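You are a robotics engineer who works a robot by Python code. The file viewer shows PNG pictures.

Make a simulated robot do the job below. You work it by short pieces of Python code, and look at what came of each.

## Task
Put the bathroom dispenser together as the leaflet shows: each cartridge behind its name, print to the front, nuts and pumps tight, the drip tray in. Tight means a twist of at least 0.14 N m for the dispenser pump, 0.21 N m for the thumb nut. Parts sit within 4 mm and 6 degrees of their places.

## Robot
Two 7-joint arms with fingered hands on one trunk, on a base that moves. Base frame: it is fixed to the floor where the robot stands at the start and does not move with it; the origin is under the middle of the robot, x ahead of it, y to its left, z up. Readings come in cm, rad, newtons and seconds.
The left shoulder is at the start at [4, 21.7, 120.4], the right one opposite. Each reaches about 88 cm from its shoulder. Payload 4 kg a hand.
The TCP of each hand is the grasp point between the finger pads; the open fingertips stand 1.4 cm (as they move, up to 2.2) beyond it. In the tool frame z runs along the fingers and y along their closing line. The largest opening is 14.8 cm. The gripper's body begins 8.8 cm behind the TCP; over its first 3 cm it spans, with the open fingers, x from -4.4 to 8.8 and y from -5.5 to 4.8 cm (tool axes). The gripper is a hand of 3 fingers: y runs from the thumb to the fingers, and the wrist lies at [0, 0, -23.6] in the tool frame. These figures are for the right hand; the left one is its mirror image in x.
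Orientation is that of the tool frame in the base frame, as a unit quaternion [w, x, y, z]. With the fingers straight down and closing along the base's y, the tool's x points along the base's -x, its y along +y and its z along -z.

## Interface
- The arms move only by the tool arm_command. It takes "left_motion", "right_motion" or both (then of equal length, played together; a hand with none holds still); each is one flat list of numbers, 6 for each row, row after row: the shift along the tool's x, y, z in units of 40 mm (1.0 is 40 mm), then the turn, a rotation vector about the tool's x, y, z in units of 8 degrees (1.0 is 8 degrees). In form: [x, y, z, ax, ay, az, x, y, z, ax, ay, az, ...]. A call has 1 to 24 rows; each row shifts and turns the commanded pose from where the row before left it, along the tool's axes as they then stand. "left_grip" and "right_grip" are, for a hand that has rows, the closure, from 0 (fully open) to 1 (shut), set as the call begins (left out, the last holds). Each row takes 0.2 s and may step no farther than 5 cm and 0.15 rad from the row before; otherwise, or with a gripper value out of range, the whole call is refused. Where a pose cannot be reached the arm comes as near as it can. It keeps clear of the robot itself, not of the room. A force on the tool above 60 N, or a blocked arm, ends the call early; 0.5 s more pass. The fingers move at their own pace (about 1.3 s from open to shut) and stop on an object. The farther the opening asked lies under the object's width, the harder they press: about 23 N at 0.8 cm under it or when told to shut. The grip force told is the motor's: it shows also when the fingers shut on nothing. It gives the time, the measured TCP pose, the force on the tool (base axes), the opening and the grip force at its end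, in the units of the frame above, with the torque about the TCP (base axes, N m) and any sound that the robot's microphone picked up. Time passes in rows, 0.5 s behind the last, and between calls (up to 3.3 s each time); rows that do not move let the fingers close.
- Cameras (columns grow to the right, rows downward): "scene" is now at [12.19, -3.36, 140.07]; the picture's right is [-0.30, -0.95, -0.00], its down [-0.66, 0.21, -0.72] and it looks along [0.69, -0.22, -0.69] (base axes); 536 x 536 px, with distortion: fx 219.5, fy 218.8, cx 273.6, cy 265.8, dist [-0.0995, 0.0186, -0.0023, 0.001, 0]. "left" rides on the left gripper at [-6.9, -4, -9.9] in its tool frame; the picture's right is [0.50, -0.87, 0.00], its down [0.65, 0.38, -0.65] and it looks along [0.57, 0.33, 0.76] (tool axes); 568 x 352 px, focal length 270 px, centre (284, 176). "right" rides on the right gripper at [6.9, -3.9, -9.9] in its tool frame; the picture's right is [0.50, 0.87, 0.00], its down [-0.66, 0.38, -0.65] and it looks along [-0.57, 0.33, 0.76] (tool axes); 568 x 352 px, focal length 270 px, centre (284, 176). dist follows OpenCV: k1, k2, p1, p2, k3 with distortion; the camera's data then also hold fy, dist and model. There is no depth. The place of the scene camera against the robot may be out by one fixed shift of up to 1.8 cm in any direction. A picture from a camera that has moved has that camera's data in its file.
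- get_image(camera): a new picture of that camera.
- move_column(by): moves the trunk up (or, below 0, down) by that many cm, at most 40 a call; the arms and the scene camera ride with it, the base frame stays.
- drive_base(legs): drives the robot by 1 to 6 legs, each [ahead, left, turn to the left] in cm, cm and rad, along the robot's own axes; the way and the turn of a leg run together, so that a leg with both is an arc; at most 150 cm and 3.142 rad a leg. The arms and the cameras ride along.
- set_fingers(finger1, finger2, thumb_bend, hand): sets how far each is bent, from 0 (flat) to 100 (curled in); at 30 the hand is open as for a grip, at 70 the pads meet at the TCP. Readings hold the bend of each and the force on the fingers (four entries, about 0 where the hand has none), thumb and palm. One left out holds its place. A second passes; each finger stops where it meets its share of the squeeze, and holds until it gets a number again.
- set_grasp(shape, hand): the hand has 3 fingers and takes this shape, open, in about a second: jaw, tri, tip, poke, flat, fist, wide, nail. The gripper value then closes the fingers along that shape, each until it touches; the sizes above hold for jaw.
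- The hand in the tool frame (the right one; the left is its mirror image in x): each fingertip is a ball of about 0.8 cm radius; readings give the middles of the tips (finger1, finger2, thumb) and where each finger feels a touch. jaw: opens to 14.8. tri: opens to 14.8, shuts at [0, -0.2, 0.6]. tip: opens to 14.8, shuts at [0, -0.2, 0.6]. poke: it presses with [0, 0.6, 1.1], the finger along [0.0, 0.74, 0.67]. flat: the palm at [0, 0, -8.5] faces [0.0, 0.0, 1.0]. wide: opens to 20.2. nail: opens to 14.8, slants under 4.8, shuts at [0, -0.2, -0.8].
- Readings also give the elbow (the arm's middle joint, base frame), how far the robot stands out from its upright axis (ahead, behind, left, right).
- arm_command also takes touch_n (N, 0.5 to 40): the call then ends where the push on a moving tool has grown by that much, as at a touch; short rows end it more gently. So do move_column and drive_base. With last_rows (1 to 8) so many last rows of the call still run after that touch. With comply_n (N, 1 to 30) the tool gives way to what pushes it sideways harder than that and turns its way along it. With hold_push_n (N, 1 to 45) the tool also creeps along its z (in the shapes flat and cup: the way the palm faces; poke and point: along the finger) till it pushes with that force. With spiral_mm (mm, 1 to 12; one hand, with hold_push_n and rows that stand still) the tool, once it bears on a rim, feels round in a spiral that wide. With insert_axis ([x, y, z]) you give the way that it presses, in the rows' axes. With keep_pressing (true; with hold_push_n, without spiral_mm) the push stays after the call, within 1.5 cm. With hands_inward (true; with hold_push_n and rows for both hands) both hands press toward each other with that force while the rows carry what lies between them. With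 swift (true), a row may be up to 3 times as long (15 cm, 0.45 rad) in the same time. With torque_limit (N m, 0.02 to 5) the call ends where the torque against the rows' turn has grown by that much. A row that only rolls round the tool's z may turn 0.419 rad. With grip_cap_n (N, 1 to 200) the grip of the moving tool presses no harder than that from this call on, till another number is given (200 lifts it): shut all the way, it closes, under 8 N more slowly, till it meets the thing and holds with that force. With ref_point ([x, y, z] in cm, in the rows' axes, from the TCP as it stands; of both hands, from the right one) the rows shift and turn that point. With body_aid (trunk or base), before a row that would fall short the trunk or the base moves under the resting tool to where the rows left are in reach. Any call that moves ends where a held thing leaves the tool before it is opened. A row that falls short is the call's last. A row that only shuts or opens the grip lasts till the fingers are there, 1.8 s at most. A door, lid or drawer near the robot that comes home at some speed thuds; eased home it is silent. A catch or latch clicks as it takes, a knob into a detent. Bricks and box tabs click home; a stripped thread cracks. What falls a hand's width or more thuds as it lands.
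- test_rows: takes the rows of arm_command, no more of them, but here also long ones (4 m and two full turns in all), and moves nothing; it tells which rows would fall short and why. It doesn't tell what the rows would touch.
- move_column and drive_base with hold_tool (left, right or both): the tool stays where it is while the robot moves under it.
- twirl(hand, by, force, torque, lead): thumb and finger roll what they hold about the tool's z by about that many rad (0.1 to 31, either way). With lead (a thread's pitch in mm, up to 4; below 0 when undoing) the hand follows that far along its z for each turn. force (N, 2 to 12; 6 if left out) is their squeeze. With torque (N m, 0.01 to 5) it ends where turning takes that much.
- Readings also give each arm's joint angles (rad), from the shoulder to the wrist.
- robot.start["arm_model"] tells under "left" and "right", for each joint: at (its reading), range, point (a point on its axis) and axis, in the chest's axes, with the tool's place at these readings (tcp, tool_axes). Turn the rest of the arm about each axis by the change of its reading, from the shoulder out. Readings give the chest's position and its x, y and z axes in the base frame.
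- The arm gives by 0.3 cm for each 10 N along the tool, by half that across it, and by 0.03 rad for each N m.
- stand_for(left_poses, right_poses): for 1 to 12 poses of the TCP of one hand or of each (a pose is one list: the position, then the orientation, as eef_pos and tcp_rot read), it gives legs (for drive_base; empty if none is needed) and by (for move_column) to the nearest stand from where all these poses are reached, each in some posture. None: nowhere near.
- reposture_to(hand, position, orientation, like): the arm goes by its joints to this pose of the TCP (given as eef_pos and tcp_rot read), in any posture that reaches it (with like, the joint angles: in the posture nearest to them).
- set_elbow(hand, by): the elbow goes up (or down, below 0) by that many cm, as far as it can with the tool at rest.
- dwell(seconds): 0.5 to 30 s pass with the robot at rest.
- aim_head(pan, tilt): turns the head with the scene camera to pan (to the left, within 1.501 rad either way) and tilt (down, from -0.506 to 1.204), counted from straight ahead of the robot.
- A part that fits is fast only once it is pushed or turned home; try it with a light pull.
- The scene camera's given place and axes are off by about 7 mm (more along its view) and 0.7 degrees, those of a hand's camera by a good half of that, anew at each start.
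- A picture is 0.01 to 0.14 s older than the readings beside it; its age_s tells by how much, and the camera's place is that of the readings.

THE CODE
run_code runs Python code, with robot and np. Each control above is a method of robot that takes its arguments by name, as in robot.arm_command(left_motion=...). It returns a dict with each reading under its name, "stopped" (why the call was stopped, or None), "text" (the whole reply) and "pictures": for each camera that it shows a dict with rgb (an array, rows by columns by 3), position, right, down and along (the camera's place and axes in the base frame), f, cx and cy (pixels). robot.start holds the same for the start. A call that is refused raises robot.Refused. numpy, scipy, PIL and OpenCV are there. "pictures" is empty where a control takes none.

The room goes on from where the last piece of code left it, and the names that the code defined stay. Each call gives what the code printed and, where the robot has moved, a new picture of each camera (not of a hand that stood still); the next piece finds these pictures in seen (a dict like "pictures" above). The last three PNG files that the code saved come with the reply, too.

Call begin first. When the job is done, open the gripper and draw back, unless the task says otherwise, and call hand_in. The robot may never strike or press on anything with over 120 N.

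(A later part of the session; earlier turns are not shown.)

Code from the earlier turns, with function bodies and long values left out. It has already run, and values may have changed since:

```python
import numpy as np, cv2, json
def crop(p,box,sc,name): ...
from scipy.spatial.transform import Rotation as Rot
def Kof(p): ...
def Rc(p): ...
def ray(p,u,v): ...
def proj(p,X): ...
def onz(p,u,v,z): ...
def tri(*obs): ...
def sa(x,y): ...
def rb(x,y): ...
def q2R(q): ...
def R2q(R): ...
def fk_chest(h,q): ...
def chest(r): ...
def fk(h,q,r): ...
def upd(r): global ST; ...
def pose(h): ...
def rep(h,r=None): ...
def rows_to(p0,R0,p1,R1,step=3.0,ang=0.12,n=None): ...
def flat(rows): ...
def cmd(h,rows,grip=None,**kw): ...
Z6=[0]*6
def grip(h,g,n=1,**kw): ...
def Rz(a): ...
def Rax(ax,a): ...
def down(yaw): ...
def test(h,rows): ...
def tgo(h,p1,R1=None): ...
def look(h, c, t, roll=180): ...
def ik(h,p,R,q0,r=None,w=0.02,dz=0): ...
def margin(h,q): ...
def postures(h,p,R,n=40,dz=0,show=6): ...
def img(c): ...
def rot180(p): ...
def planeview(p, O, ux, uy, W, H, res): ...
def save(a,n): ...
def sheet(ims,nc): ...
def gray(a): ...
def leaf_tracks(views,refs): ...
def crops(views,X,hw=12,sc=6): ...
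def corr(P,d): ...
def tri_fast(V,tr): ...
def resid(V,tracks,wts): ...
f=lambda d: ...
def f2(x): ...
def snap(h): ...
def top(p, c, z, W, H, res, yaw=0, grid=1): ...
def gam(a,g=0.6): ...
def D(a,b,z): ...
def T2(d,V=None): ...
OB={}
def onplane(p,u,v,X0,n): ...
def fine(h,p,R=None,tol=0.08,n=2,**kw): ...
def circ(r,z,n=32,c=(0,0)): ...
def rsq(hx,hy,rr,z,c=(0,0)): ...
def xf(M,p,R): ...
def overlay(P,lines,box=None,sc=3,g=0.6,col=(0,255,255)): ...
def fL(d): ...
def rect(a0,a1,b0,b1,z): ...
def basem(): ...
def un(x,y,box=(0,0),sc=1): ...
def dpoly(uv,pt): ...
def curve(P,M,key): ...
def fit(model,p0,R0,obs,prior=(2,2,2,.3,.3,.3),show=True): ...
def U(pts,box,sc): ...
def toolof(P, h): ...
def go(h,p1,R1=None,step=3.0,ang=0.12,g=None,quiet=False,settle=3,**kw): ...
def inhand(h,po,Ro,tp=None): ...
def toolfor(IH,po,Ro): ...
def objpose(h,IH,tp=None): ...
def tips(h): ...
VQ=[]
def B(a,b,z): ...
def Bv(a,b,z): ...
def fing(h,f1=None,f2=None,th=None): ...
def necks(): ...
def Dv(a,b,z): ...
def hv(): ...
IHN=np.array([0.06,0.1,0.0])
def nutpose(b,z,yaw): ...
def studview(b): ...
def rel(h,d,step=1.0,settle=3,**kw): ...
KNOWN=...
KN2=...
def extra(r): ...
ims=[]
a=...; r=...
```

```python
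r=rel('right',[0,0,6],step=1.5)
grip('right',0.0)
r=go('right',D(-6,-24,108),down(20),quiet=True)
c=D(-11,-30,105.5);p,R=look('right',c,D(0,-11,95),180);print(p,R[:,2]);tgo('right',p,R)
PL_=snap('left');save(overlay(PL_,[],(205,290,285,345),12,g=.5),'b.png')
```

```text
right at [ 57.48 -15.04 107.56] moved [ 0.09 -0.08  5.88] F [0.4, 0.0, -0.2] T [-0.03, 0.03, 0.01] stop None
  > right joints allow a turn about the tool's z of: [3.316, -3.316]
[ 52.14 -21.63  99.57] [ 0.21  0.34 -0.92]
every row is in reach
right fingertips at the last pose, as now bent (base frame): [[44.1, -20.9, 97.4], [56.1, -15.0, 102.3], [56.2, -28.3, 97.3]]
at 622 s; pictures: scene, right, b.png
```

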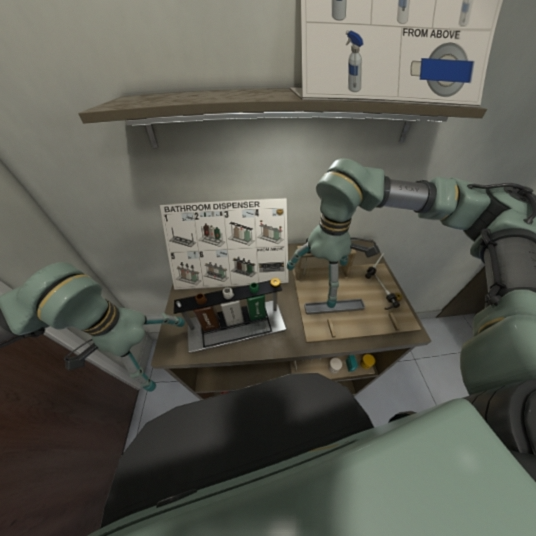

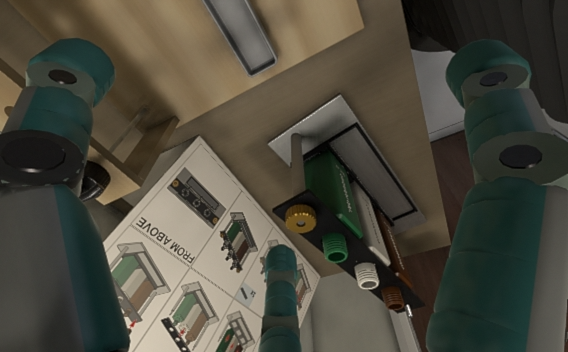

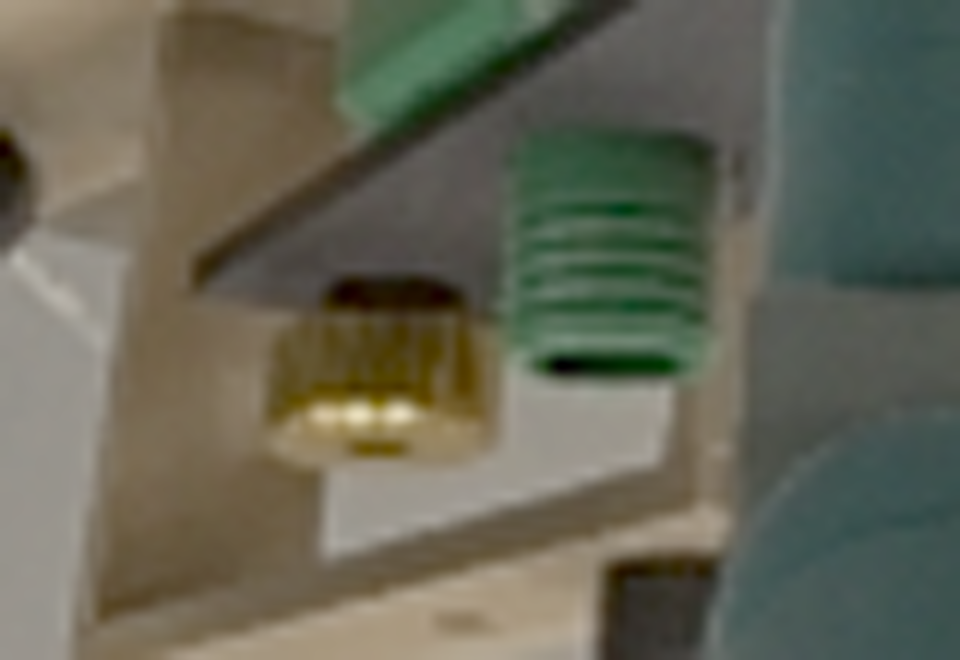

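```python
def turn(h,ang,step=0.02,ref=None,**kw):
    n=int(np.ceil(abs(ang)/step));rows=[[0,0,0,0,0,np.degrees(ang/n)/8]]*n
    R0=pose(h)[1]
    if ref is not None: kw['ref_point']=[float(x) for x in ref]
    for i in range(0,n,24):
        r=cmd(h,rows[i:i+24],**kw)
        if r['stopped']:break
    d=Rot.from_matrix(R0.T@pose(h)[1]).as_rotvec()[2]
    print('turned %.3f'%d,'T',r[h+'_ft_torque'],'F',r[h+'_force'],'ff',r[h+'_finger forces'],'z',pose(h)[0][2],'stop',r['stopped']);extra(r);return r
def mtorque(h,n=5):
    T=[];F=[]
    for i in range(n):
        r=upd(robot.dwell(seconds=0.5));T.append(r[h+'_ft_torque']);F.append(r[h+'_mean force'])
    print('mean T',np.round(np.mean(T,0),3).tolist(),'F',np.mean(F,0));return np.mean(T,0)
grip('right',0.77,grip_cap_n=20)
p,R=nutpose(-13.4,106,125);r=go('right',p,R,quiet=True)
p,R=nutpose(-13.4,101.85,125);r=go('right',p,R,step=0.6,touch_n=4)
T0=mtorque('right',4)
grip('right',1.0,grip_cap_n=6);tips('right')
grip('right',1.0,n=5,grip_cap_n=22);tips('right')
mtorque('right',3)
P0,a=studview(-13.5)
r=turn('right',0.48,0.02,ref=IHN,torque_limit=0.28)
mtorque('right',4)
P,b=studview(-13.5);save(np.hstack([a[:,600:],b[:,600:]]),'b.png')
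```

```text
right at [ 57.5  -14.65 101.95] err [-0.2  0.1  0.1] ang 0.5 F [-0.2, -0.4, -0.7] w 3.46 q [1.632, 0.588, -1.775, 1.819, -2.072, 1.658, 0.113] el [44.96, -39.17, 130.7] stop None
  > right joints allow a turn about the tool's z of: [3.316, -3.142]
mean T [-0.008, 0.012, 0.002] F [0.01 0.04 0.15]
tips r [2.24 1.8  1.77] z [0.57 0.67 0.46] ff [3.6, 3.8, 0.1, 0.0, 2.9, 0.1] w 2.43 F [0.7, -0.4, -0.1]
tips r [2.14 1.84 1.71] z [0.49 0.49 0.46] ff [13.2, 13.3, 0.1, 0.1, 12.7, 0.1] w 2.46 F [-0.6, -0.7, -0.3]
mean T [-0.02, -0.01, 0.01] F [-1.04 -1.48 -0.02]
nut [ 57.67 -14.77 101.92] stud [ 57.65 -14.95 101.8 ]
turned 0.467 T [0.0, 0.04, 0.21] F [5.9, 5.4, 0.9] ff [25.0, 18.4, 0.0, 0.1, 18.5, 0.0] z 101.8 stop None
  > right joints allow a turn about the tool's z of: [2.967, -3.665]
mean T [0.005, -0.012, 0.24] F [ 4.96  4.95 -0.01]
nut [ 57.9  -14.58 101.89] stud [ 57.65 -14.95 101.8 ]
at 646 s; pictures: scene, right, b.png
```

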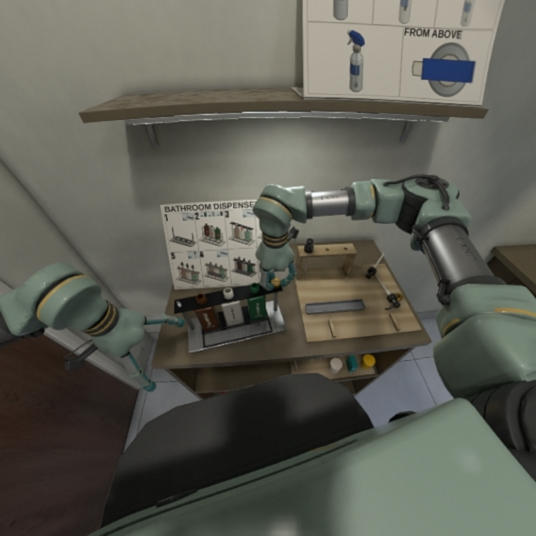

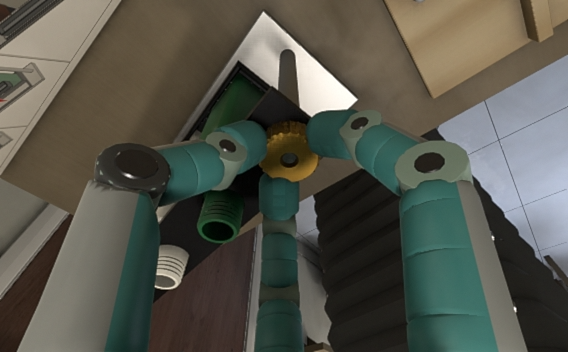

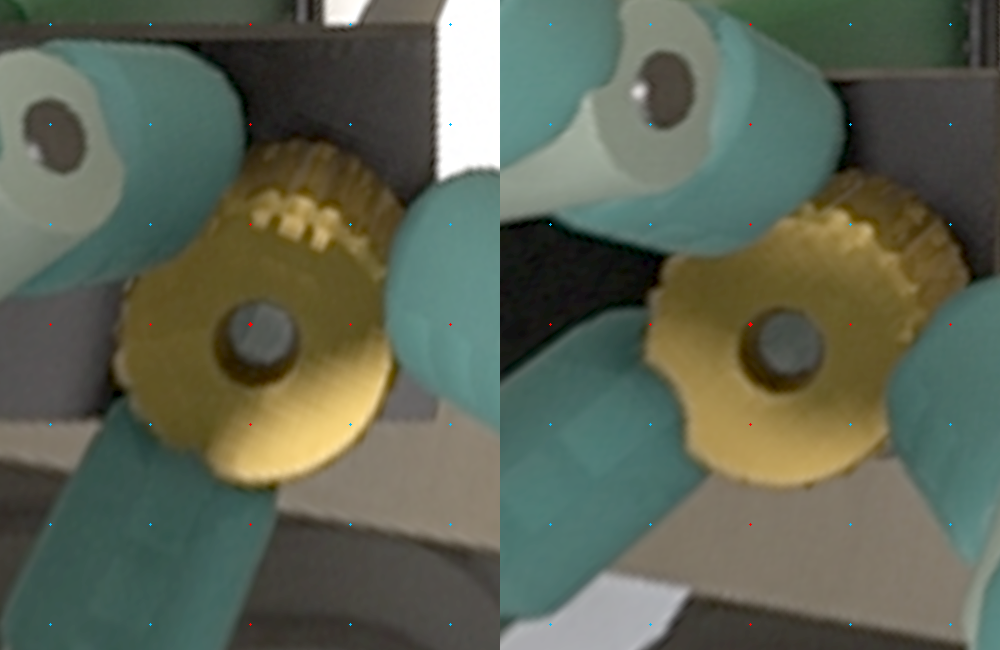

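```python
grip('right',0.77)
p,R=nutpose(-13.5,101.8,122);r=go('right',p,R,step=0.3)
grip('right',1.0,grip_cap_n=6);tips('right')
grip('right',1.0,n=5,grip_cap_n=22);tips('right')
mtorque('right',3)
P0,a=studview(-13.5)
for k in range(5):
    r=turn('right',0.12,0.015,ref=IHN,torque_limit=0.3)
    T=mtorque('right',3)
    if T[2]>0.285 or r['stopped']:break
P,b=studview(-13.5);save(np.hstack([a[:,600:],b[:,600:]]),'b.png')
```

```text
right at [ 57.37 -15.07 101.95] err [-0.34 -0.22  0.15] ang 1.3 F [-0.1, 0.5, 0.2] w 3.41 q [1.628, 0.599, -1.768, 1.826, -2.073, 1.674, 0.178] el [44.8, -39.94, 130.35] stop None
  > right joints allow a turn about the tool's z of: [3.316, -3.316]
tips r [1.77 1.76 2.2 ] z [0.59 0.66 0.6 ] ff [4.2, 3.4, 0.0, 0.0, 3.3, 0.0] w 2.34 F [0.0, -1.0, 0.3]
tips r [1.68 1.69 2.11] z [0.57 0.47 0.43] ff [13.3, 12.6, 0.1, 0.0, 13.8, 0.0] w 2.37 F [-0.9, -1.1, -0.3]
mean T [-0.053, 0.02, -0.073] F [-1.69 -1.28 -0.19]
nut [ 57.53 -15.15 102.01] stud [ 57.65 -14.95 101.8 ]
turned 0.110 T [-0.04, -0.02, 0.08] F [-2.3, -1.5, 0.2] ff [21.9, 17.0, 0.1, 0.0, 21.5, 0.1] z 101.8 stop None
  > right joints allow a turn about the tool's z of: [3.142, -3.316]
mean T [-0.063, 0.007, 0.1] F [-2.26 -1.3   0.04]
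turned 0.114 T [-0.04, 0.01, 0.24] F [-3.7, 0.2, -0.2] ff [19.6, 19.7, 0.0, 0.0, 22.7, 0.0] z 101.8 stop None
  > right joints allow a turn about the tool's z of: [3.142, -3.491]
mean T [-0.03, -0.003, 0.247] F [-3.49  0.21  0.11]
turned 0.120 T [-0.05, 0.02, 0.27] F [-4.5, 0.7, 0.6] ff [17.9, 22.2, 0.0, 0.2, 21.7, 0.1] z 101.81 stop None
  > right joints allow a turn about the tool's z of: [2.967, -3.665]
mean T [-0.013, 0.053, 0.293] F [-5.19  0.76  0.08]
nut [ 57.36 -15.04 101.99] stud [ 57.65 -14.95 101.8 ]
at 665 s; pictures: scene, right, b.png
```

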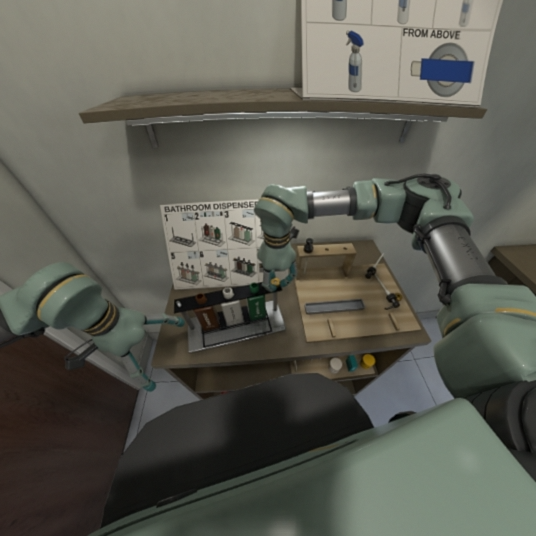

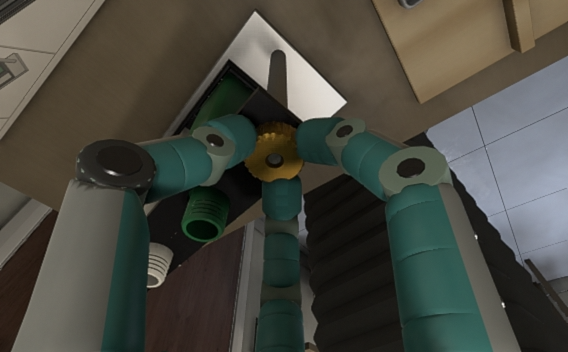

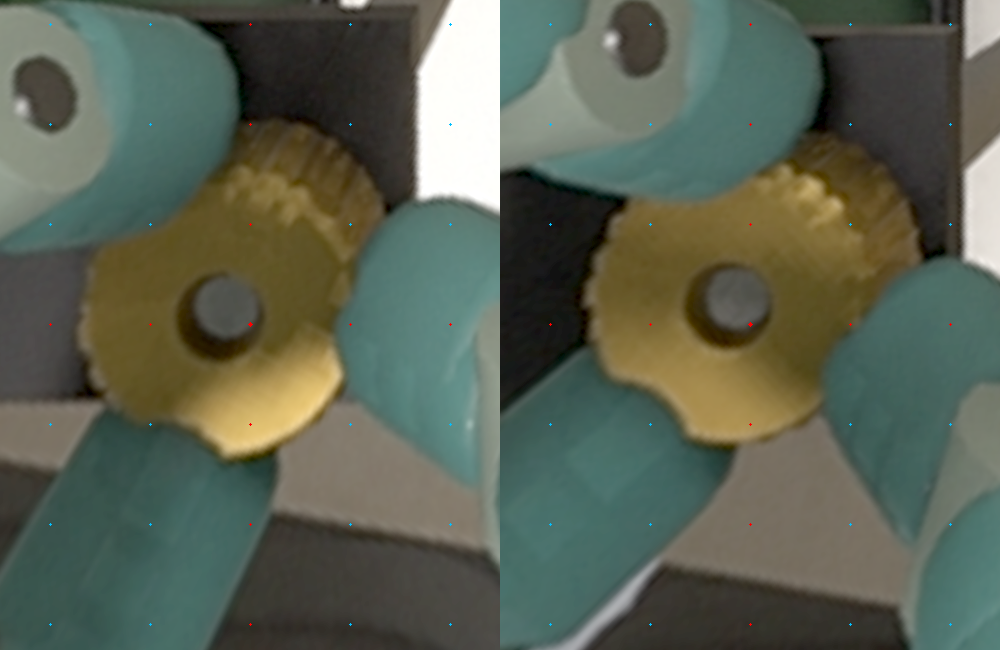

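```python
grip('right',0.75)
r=rel('right',[0,0,7],step=1.5)
r=go('right',[49,-57.5,104],down(0),quiet=True,g=1.0,grip_cap_n=8)
r=go('right',[49.05,-57.55,94],down(0),step=1.5)
P=snap('right')
NUT=[circ(1.4,0),circ(.42,0),circ(1.4,-1.15)]
save(np.hstack([gam(top(P,OB['nut2'],88.87,12,12,50),.7),overlay(P,xf(NUT,OB['nut2'],np.eye(3)),(184,0,384,200),3)]),'a.png')
```

```text
right at [ 57.56 -15.19 108.98] moved [ 0.12 -0.13  7.29] F [0.7, 0.7, -0.4] T [-0.02, -0.04, -0.03] stop None
  > right joints allow a turn about the tool's z of: [3.142, -3.491]
right at [ 48.89 -57.31 103.66] err [-0.11  0.19 -0.34] ang 0.4 F [-0.3, 0.6, -0.6] w 0.0 q [1.569, 1.442, -1.627, 1.553, -2.136, 1.824, 1.108] el [20.65, -57.44, 128.83] stop None
  > right joints allow a turn about the tool's z of: [1.92, -4.014]
right at [ 49.23 -57.58  94.11] err [ 0.18 -0.03  0.11] ang 0.3 F [-0.4, -0.4, 0.2] w 0.0 q [1.346, 1.391, -1.651, 1.487, -2.023, 1.494, 1.236] el [21.82, -56.97, 126.15] stop None
  > right joints allow a turn about the tool's z of: [1.745, -4.189]
at 676 s; pictures: scene, right, a.png
```

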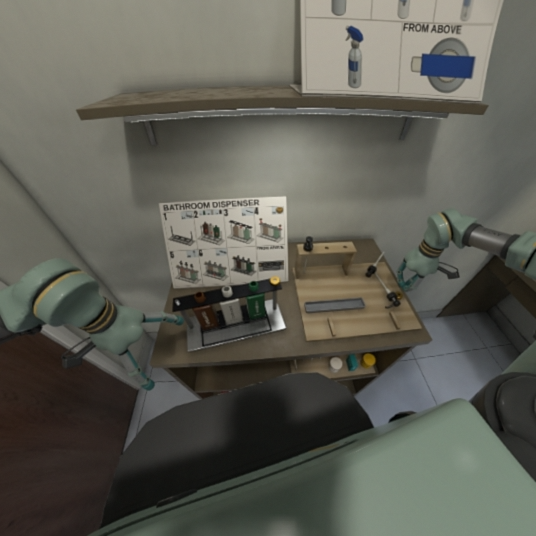

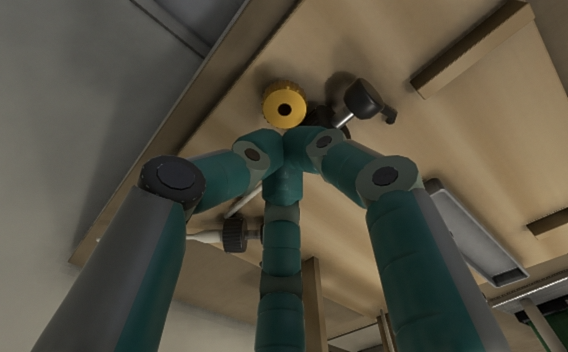

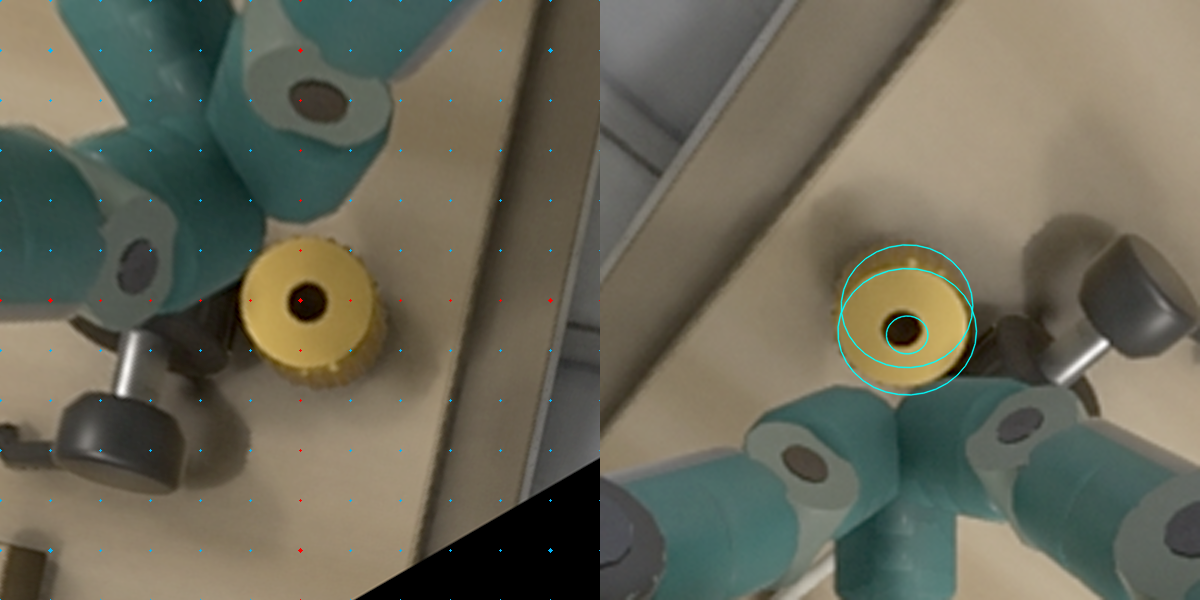

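```python
KN2=KN2+("joints allow a turn about the tool's z of",)
_e=extra
def extra(r):
    for l in r['text'].split('\n'):
        k=l.split(':')[0]
        if k in KNOWN or 'joints allow' in k or (k.split('_',1)[0] in('left','right') and k.split('_',1)[-1] in KN2): continue
        print('  >',l)
r=go('right',[48.95,-57.7,91.2],down(0),step=0.6,touch_n=3)
r=rel('right',[0,0,-1.4],step=0.08,touch_n=2,settle=0);tips('right')
P0=snap('right')
if r['stopped'] and pose('right')[0][2]<90.6:
    r=cmd('right',rows_to(*pose('right'),pose('right')[0]+[-6,0.3,0],pose('right')[1],0.26),hold_push_n=2.5);rep('right');extra(r)
P1=snap('right')
r=rel('right',[0,0,4],step=0.8)
P=snap('right');c=pose('right')[0]
save(np.hstack([gam(top(P,c,88.87,12,12,50),.7),overlay(P1,[],(184,0,384,200),3)]),'a.png')
```

```text
right at [ 48.78 -57.82  91.24] err [-0.17 -0.12  0.04] ang 0.4 F [0.1, 0.2, 0.1] w 0.0 q [1.278, 1.37, -1.66, 1.454, -1.986, 1.41, 1.255] el [22.23, -56.95, 125.25] stop None
right at [ 48.78 -57.64  90.16] moved [ 0.    0.18 -1.08] F [-0.3, 0.2, 0.4] T [-0.04, -0.01, 0.0] stop stopped in row 15 (right hand): the force on the tool changed by as much as was asked; the commanded pose now lies on the row's line, as far along as the tool got
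  > stopped in row 15 (right hand): the force on the tool changed by as much as was asked; the commanded pose now lies on the row's line, as far along as the tool got
tips r [0.75 0.73 0.48] z [0.65 0.69 0.58] ff [0.0, 0.0, 0.0, 0.0, 0.0, 0.0] w 0.0 F [-0.3, 0.2, 0.4]
right t 686.6 pos [42.59, -57.48, 88.94] q [-0.002, 0.001, 1.0, 0.002] F [0.1, 0.7, -0.2] T [-0.01, -0.03, -0.05] w 0.0 gf 7.7 ff [0.0, 0.0, 0.0, 0.0, 0.0, 0.1] stop: None
right at [ 42.72 -57.46  92.84] moved [0.13 0.02 3.9 ] F [-0.5, 0.0, -0.4] T [0.03, 0.01, 0.04] stop None
at 688 s; pictures: scene, right, a.png
```

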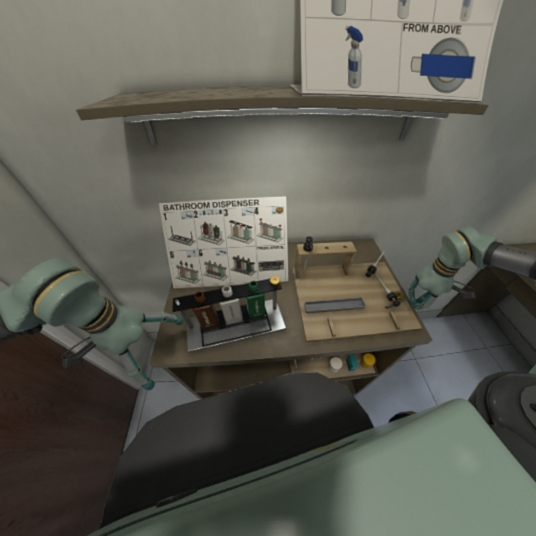

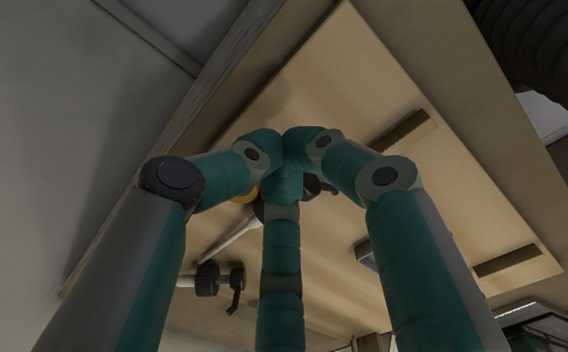

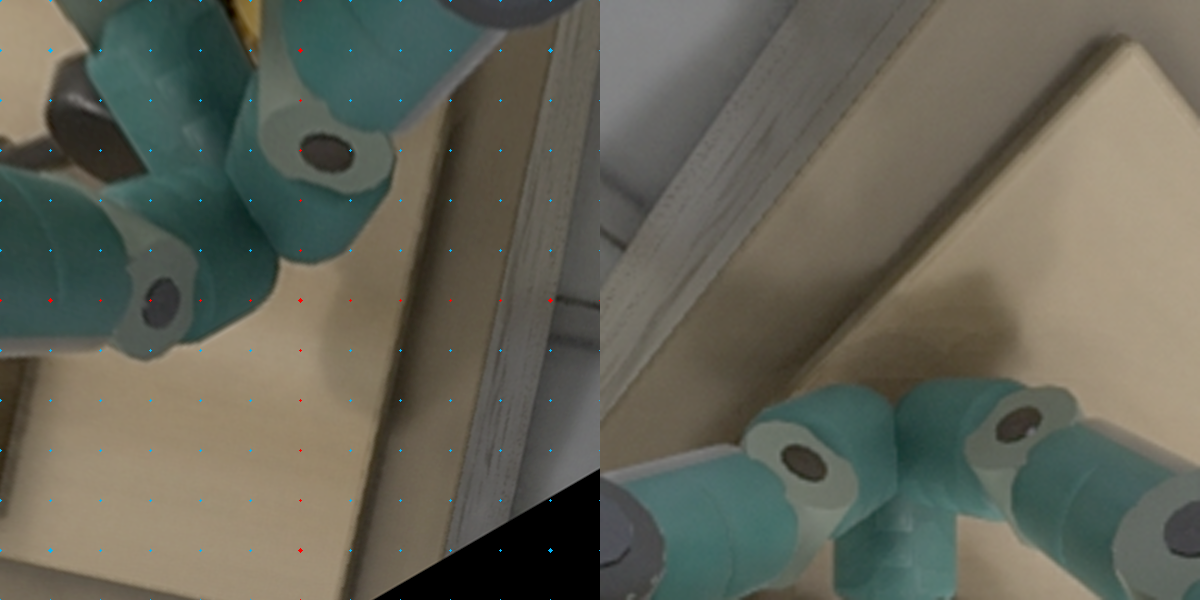

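```python
r=go('right',[46,-57,98],down(10),g=0.2,quiet=True)
VQ2=[snap('right')]
for pt,yaw in[((49,-58,96),70),((49,-55,96),150)]:
    r=go('right',pt,down(yaw),quiet=True);VQ2.append(snap('right'))
save(np.hstack([gam(top(v,[49,-56,0],88.87,10,14,38),.7) for v in VQ2]),'a.png')
save(np.hstack([gam(top(v,[49,-56,0],88.87,10,14,38),.7) for v in (VQ[4],VQ[3],VQ[2])]),'b.png')
```

```text
at 695 s; pictures: scene, right, a.png, b.png
```

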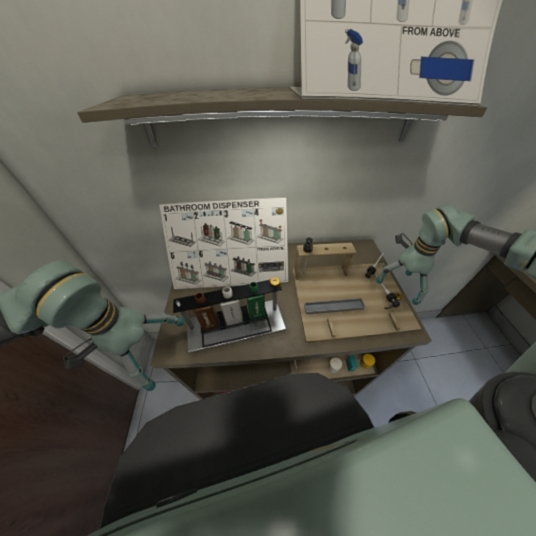

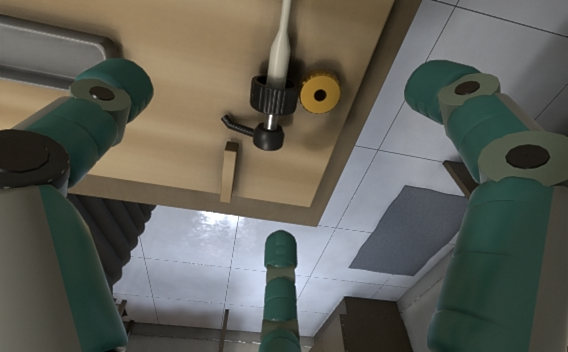

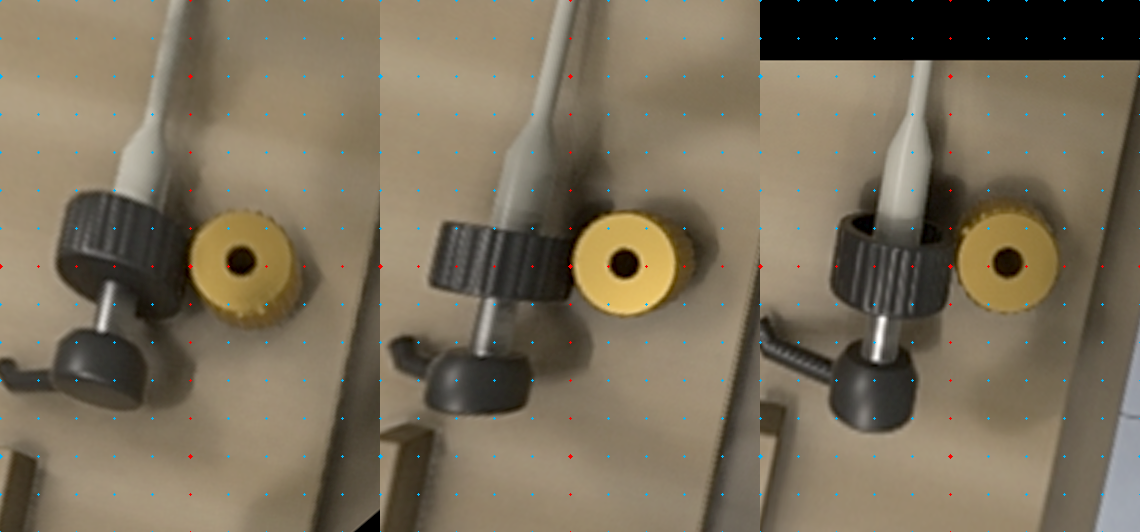

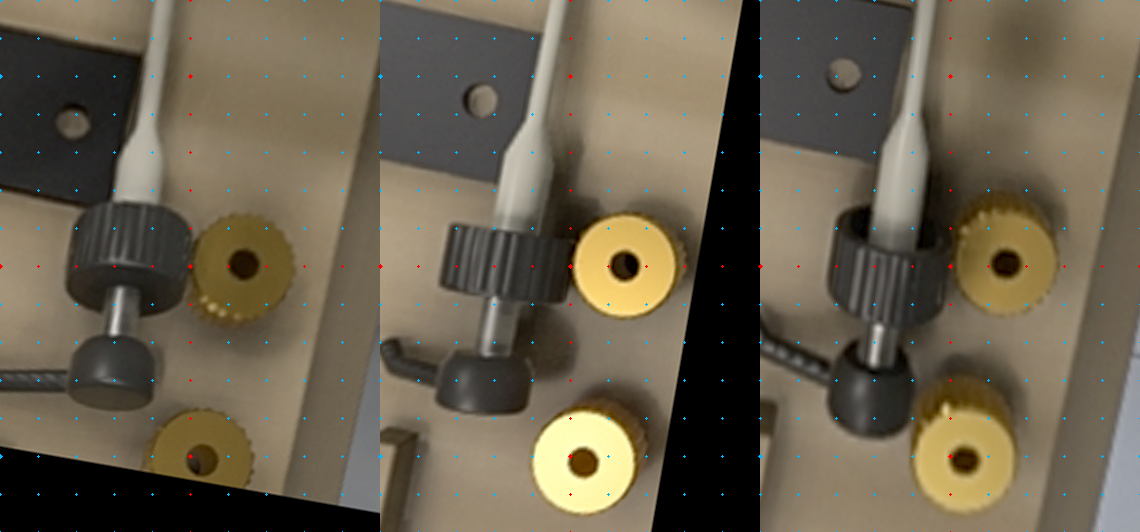

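```python
r=go('right',[46,-58,96],down(-8),quiet=True)
r=upd(robot.set_grasp(shape='poke',hand='right'));print(r['right_fingertips'],r['right_bend']);extra(r)
r=grip('right',1.0);print(r['right_fingertips'],r['right_bend'])
```

```text
[[1.52, 0.74, -2.89], [-1.38, 0.75, -2.97], [0.04, 0.32, 0.5]] [78.0, 78.0, 93.0]
[[1.62, 1.02, -3.27], [-1.62, 0.94, -3.23], [0.05, -0.04, 0.57]] [78.0, 78.0, 91.0]
at 703 s; pictures: scene, right
```

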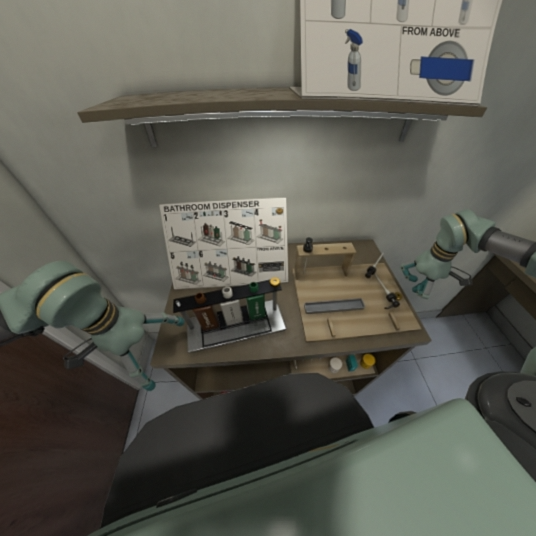

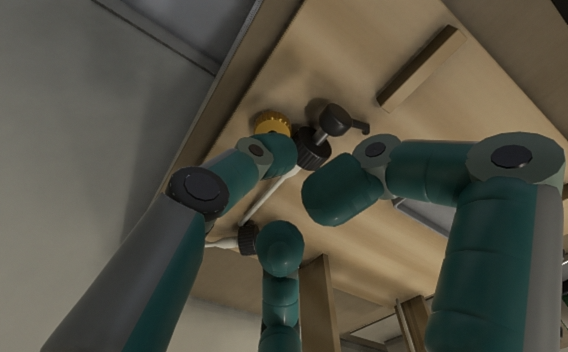

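```python
dirn=np.array([.14,.99,0]);hd=np.array([46.02,-53.96,89.6])
r=go('right',hd-2.6*dirn+[0,0,2],down(-8),step=1,touch_n=3)
r=go('right',hd-2.6*dirn,down(-8),step=0.3,touch_n=3)
r=rel('right',dirn*3.2,step=0.15,touch_n=3)
r=rel('right',-dirn*0.7+[0,0,0.2],step=0.3,settle=0)
r=rel('right',[0,0,5],step=1)
upd(robot.set_grasp(shape='tip',hand='right'))
r=go('right',[49.05,-57.45,94],down(-2),quiet=True,g=0.72,grip_cap_n=20)
P=snap('right')
save(np.hstack([gam(top(P,OB['nut2'],88.87,12,12,50),.7),overlay(P,xf(NUT,OB['nut2'],np.eye(3)),(184,0,384,200),3)]),'a.png')
```

```text
right at [ 45.66 -56.64  91.72] err [ 0.   -0.11  0.12] ang 0.3 F [0.1, -0.9, 0.6] w 0.01 q [1.012, 1.452, -1.388, 1.606, -2.059, 1.417, 1.468] el [19.47, -57.85, 125.96] stop None
right at [ 45.58 -56.49  89.49] err [-0.08  0.04 -0.11] ang 0.4 F [-0.2, -0.5, 0.7] w 0.01 q [1.061, 1.424, -1.497, 1.571, -2.028, 1.351, 1.489] el [20.14, -57.26, 125.16] stop None
right at [ 46.09 -53.26  89.53] moved [0.51 3.23 0.04] F [0.0, -0.4, -0.3] T [0.02, 0.0, -0.02] stop None
right at [ 46.07 -53.92  89.68] moved [-0.02 -0.66  0.15] F [0.8, -0.7, 0.2] T [-0.04, 0.0, 0.01] stop None
right at [ 45.93 -53.97  94.71] moved [-0.14 -0.05  5.03] F [-0.5, -0.5, -0.3] T [0.01, 0.03, 0.0] stop None
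at 719 s; pictures: scene, right, a.png
```

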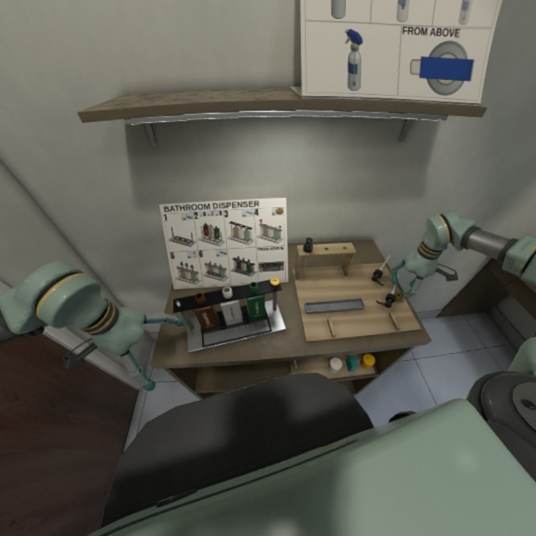

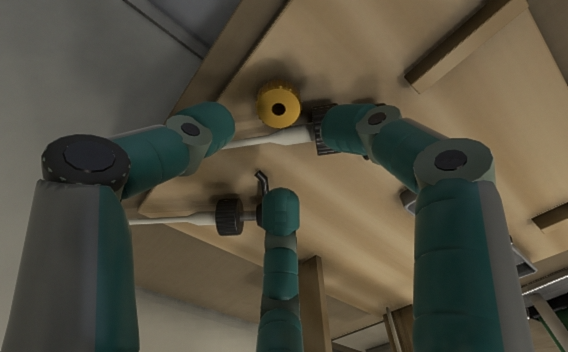

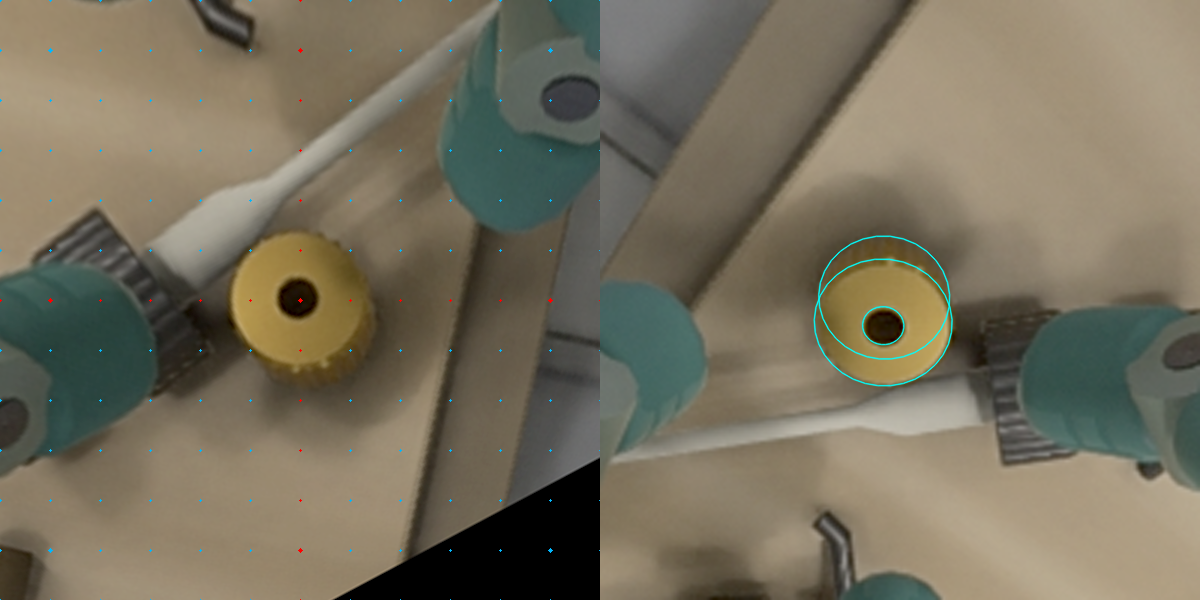

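```python
upd(robot.set_grasp(shape='wide',hand='right'))
VQ=[]
for pt,yaw in[((50,-56,99),-35),((53,-59,99),50),((55,-57,99),140),((53,-54,99),225)]:
    r=go('right',pt,down(yaw),quiet=True)
    if r['stopped']:break
    VQ.append(snap('right'))
for k in range(2): save(cv2.resize(sheet([gam(v['rgb'],.75) for v in VQ[2*k:2*k+2]],1),None,fx=2,fy=2,interpolation=cv2.INTER_CUBIC),'abc'[k]+'.png')
save(sheet([gam(top(v,[55,-57,0],88.8,24,28,22),.7) for v in VQ],2),'c.png')
```

```text
at 732 s; pictures: scene, right, a.png, b.png, c.png
```

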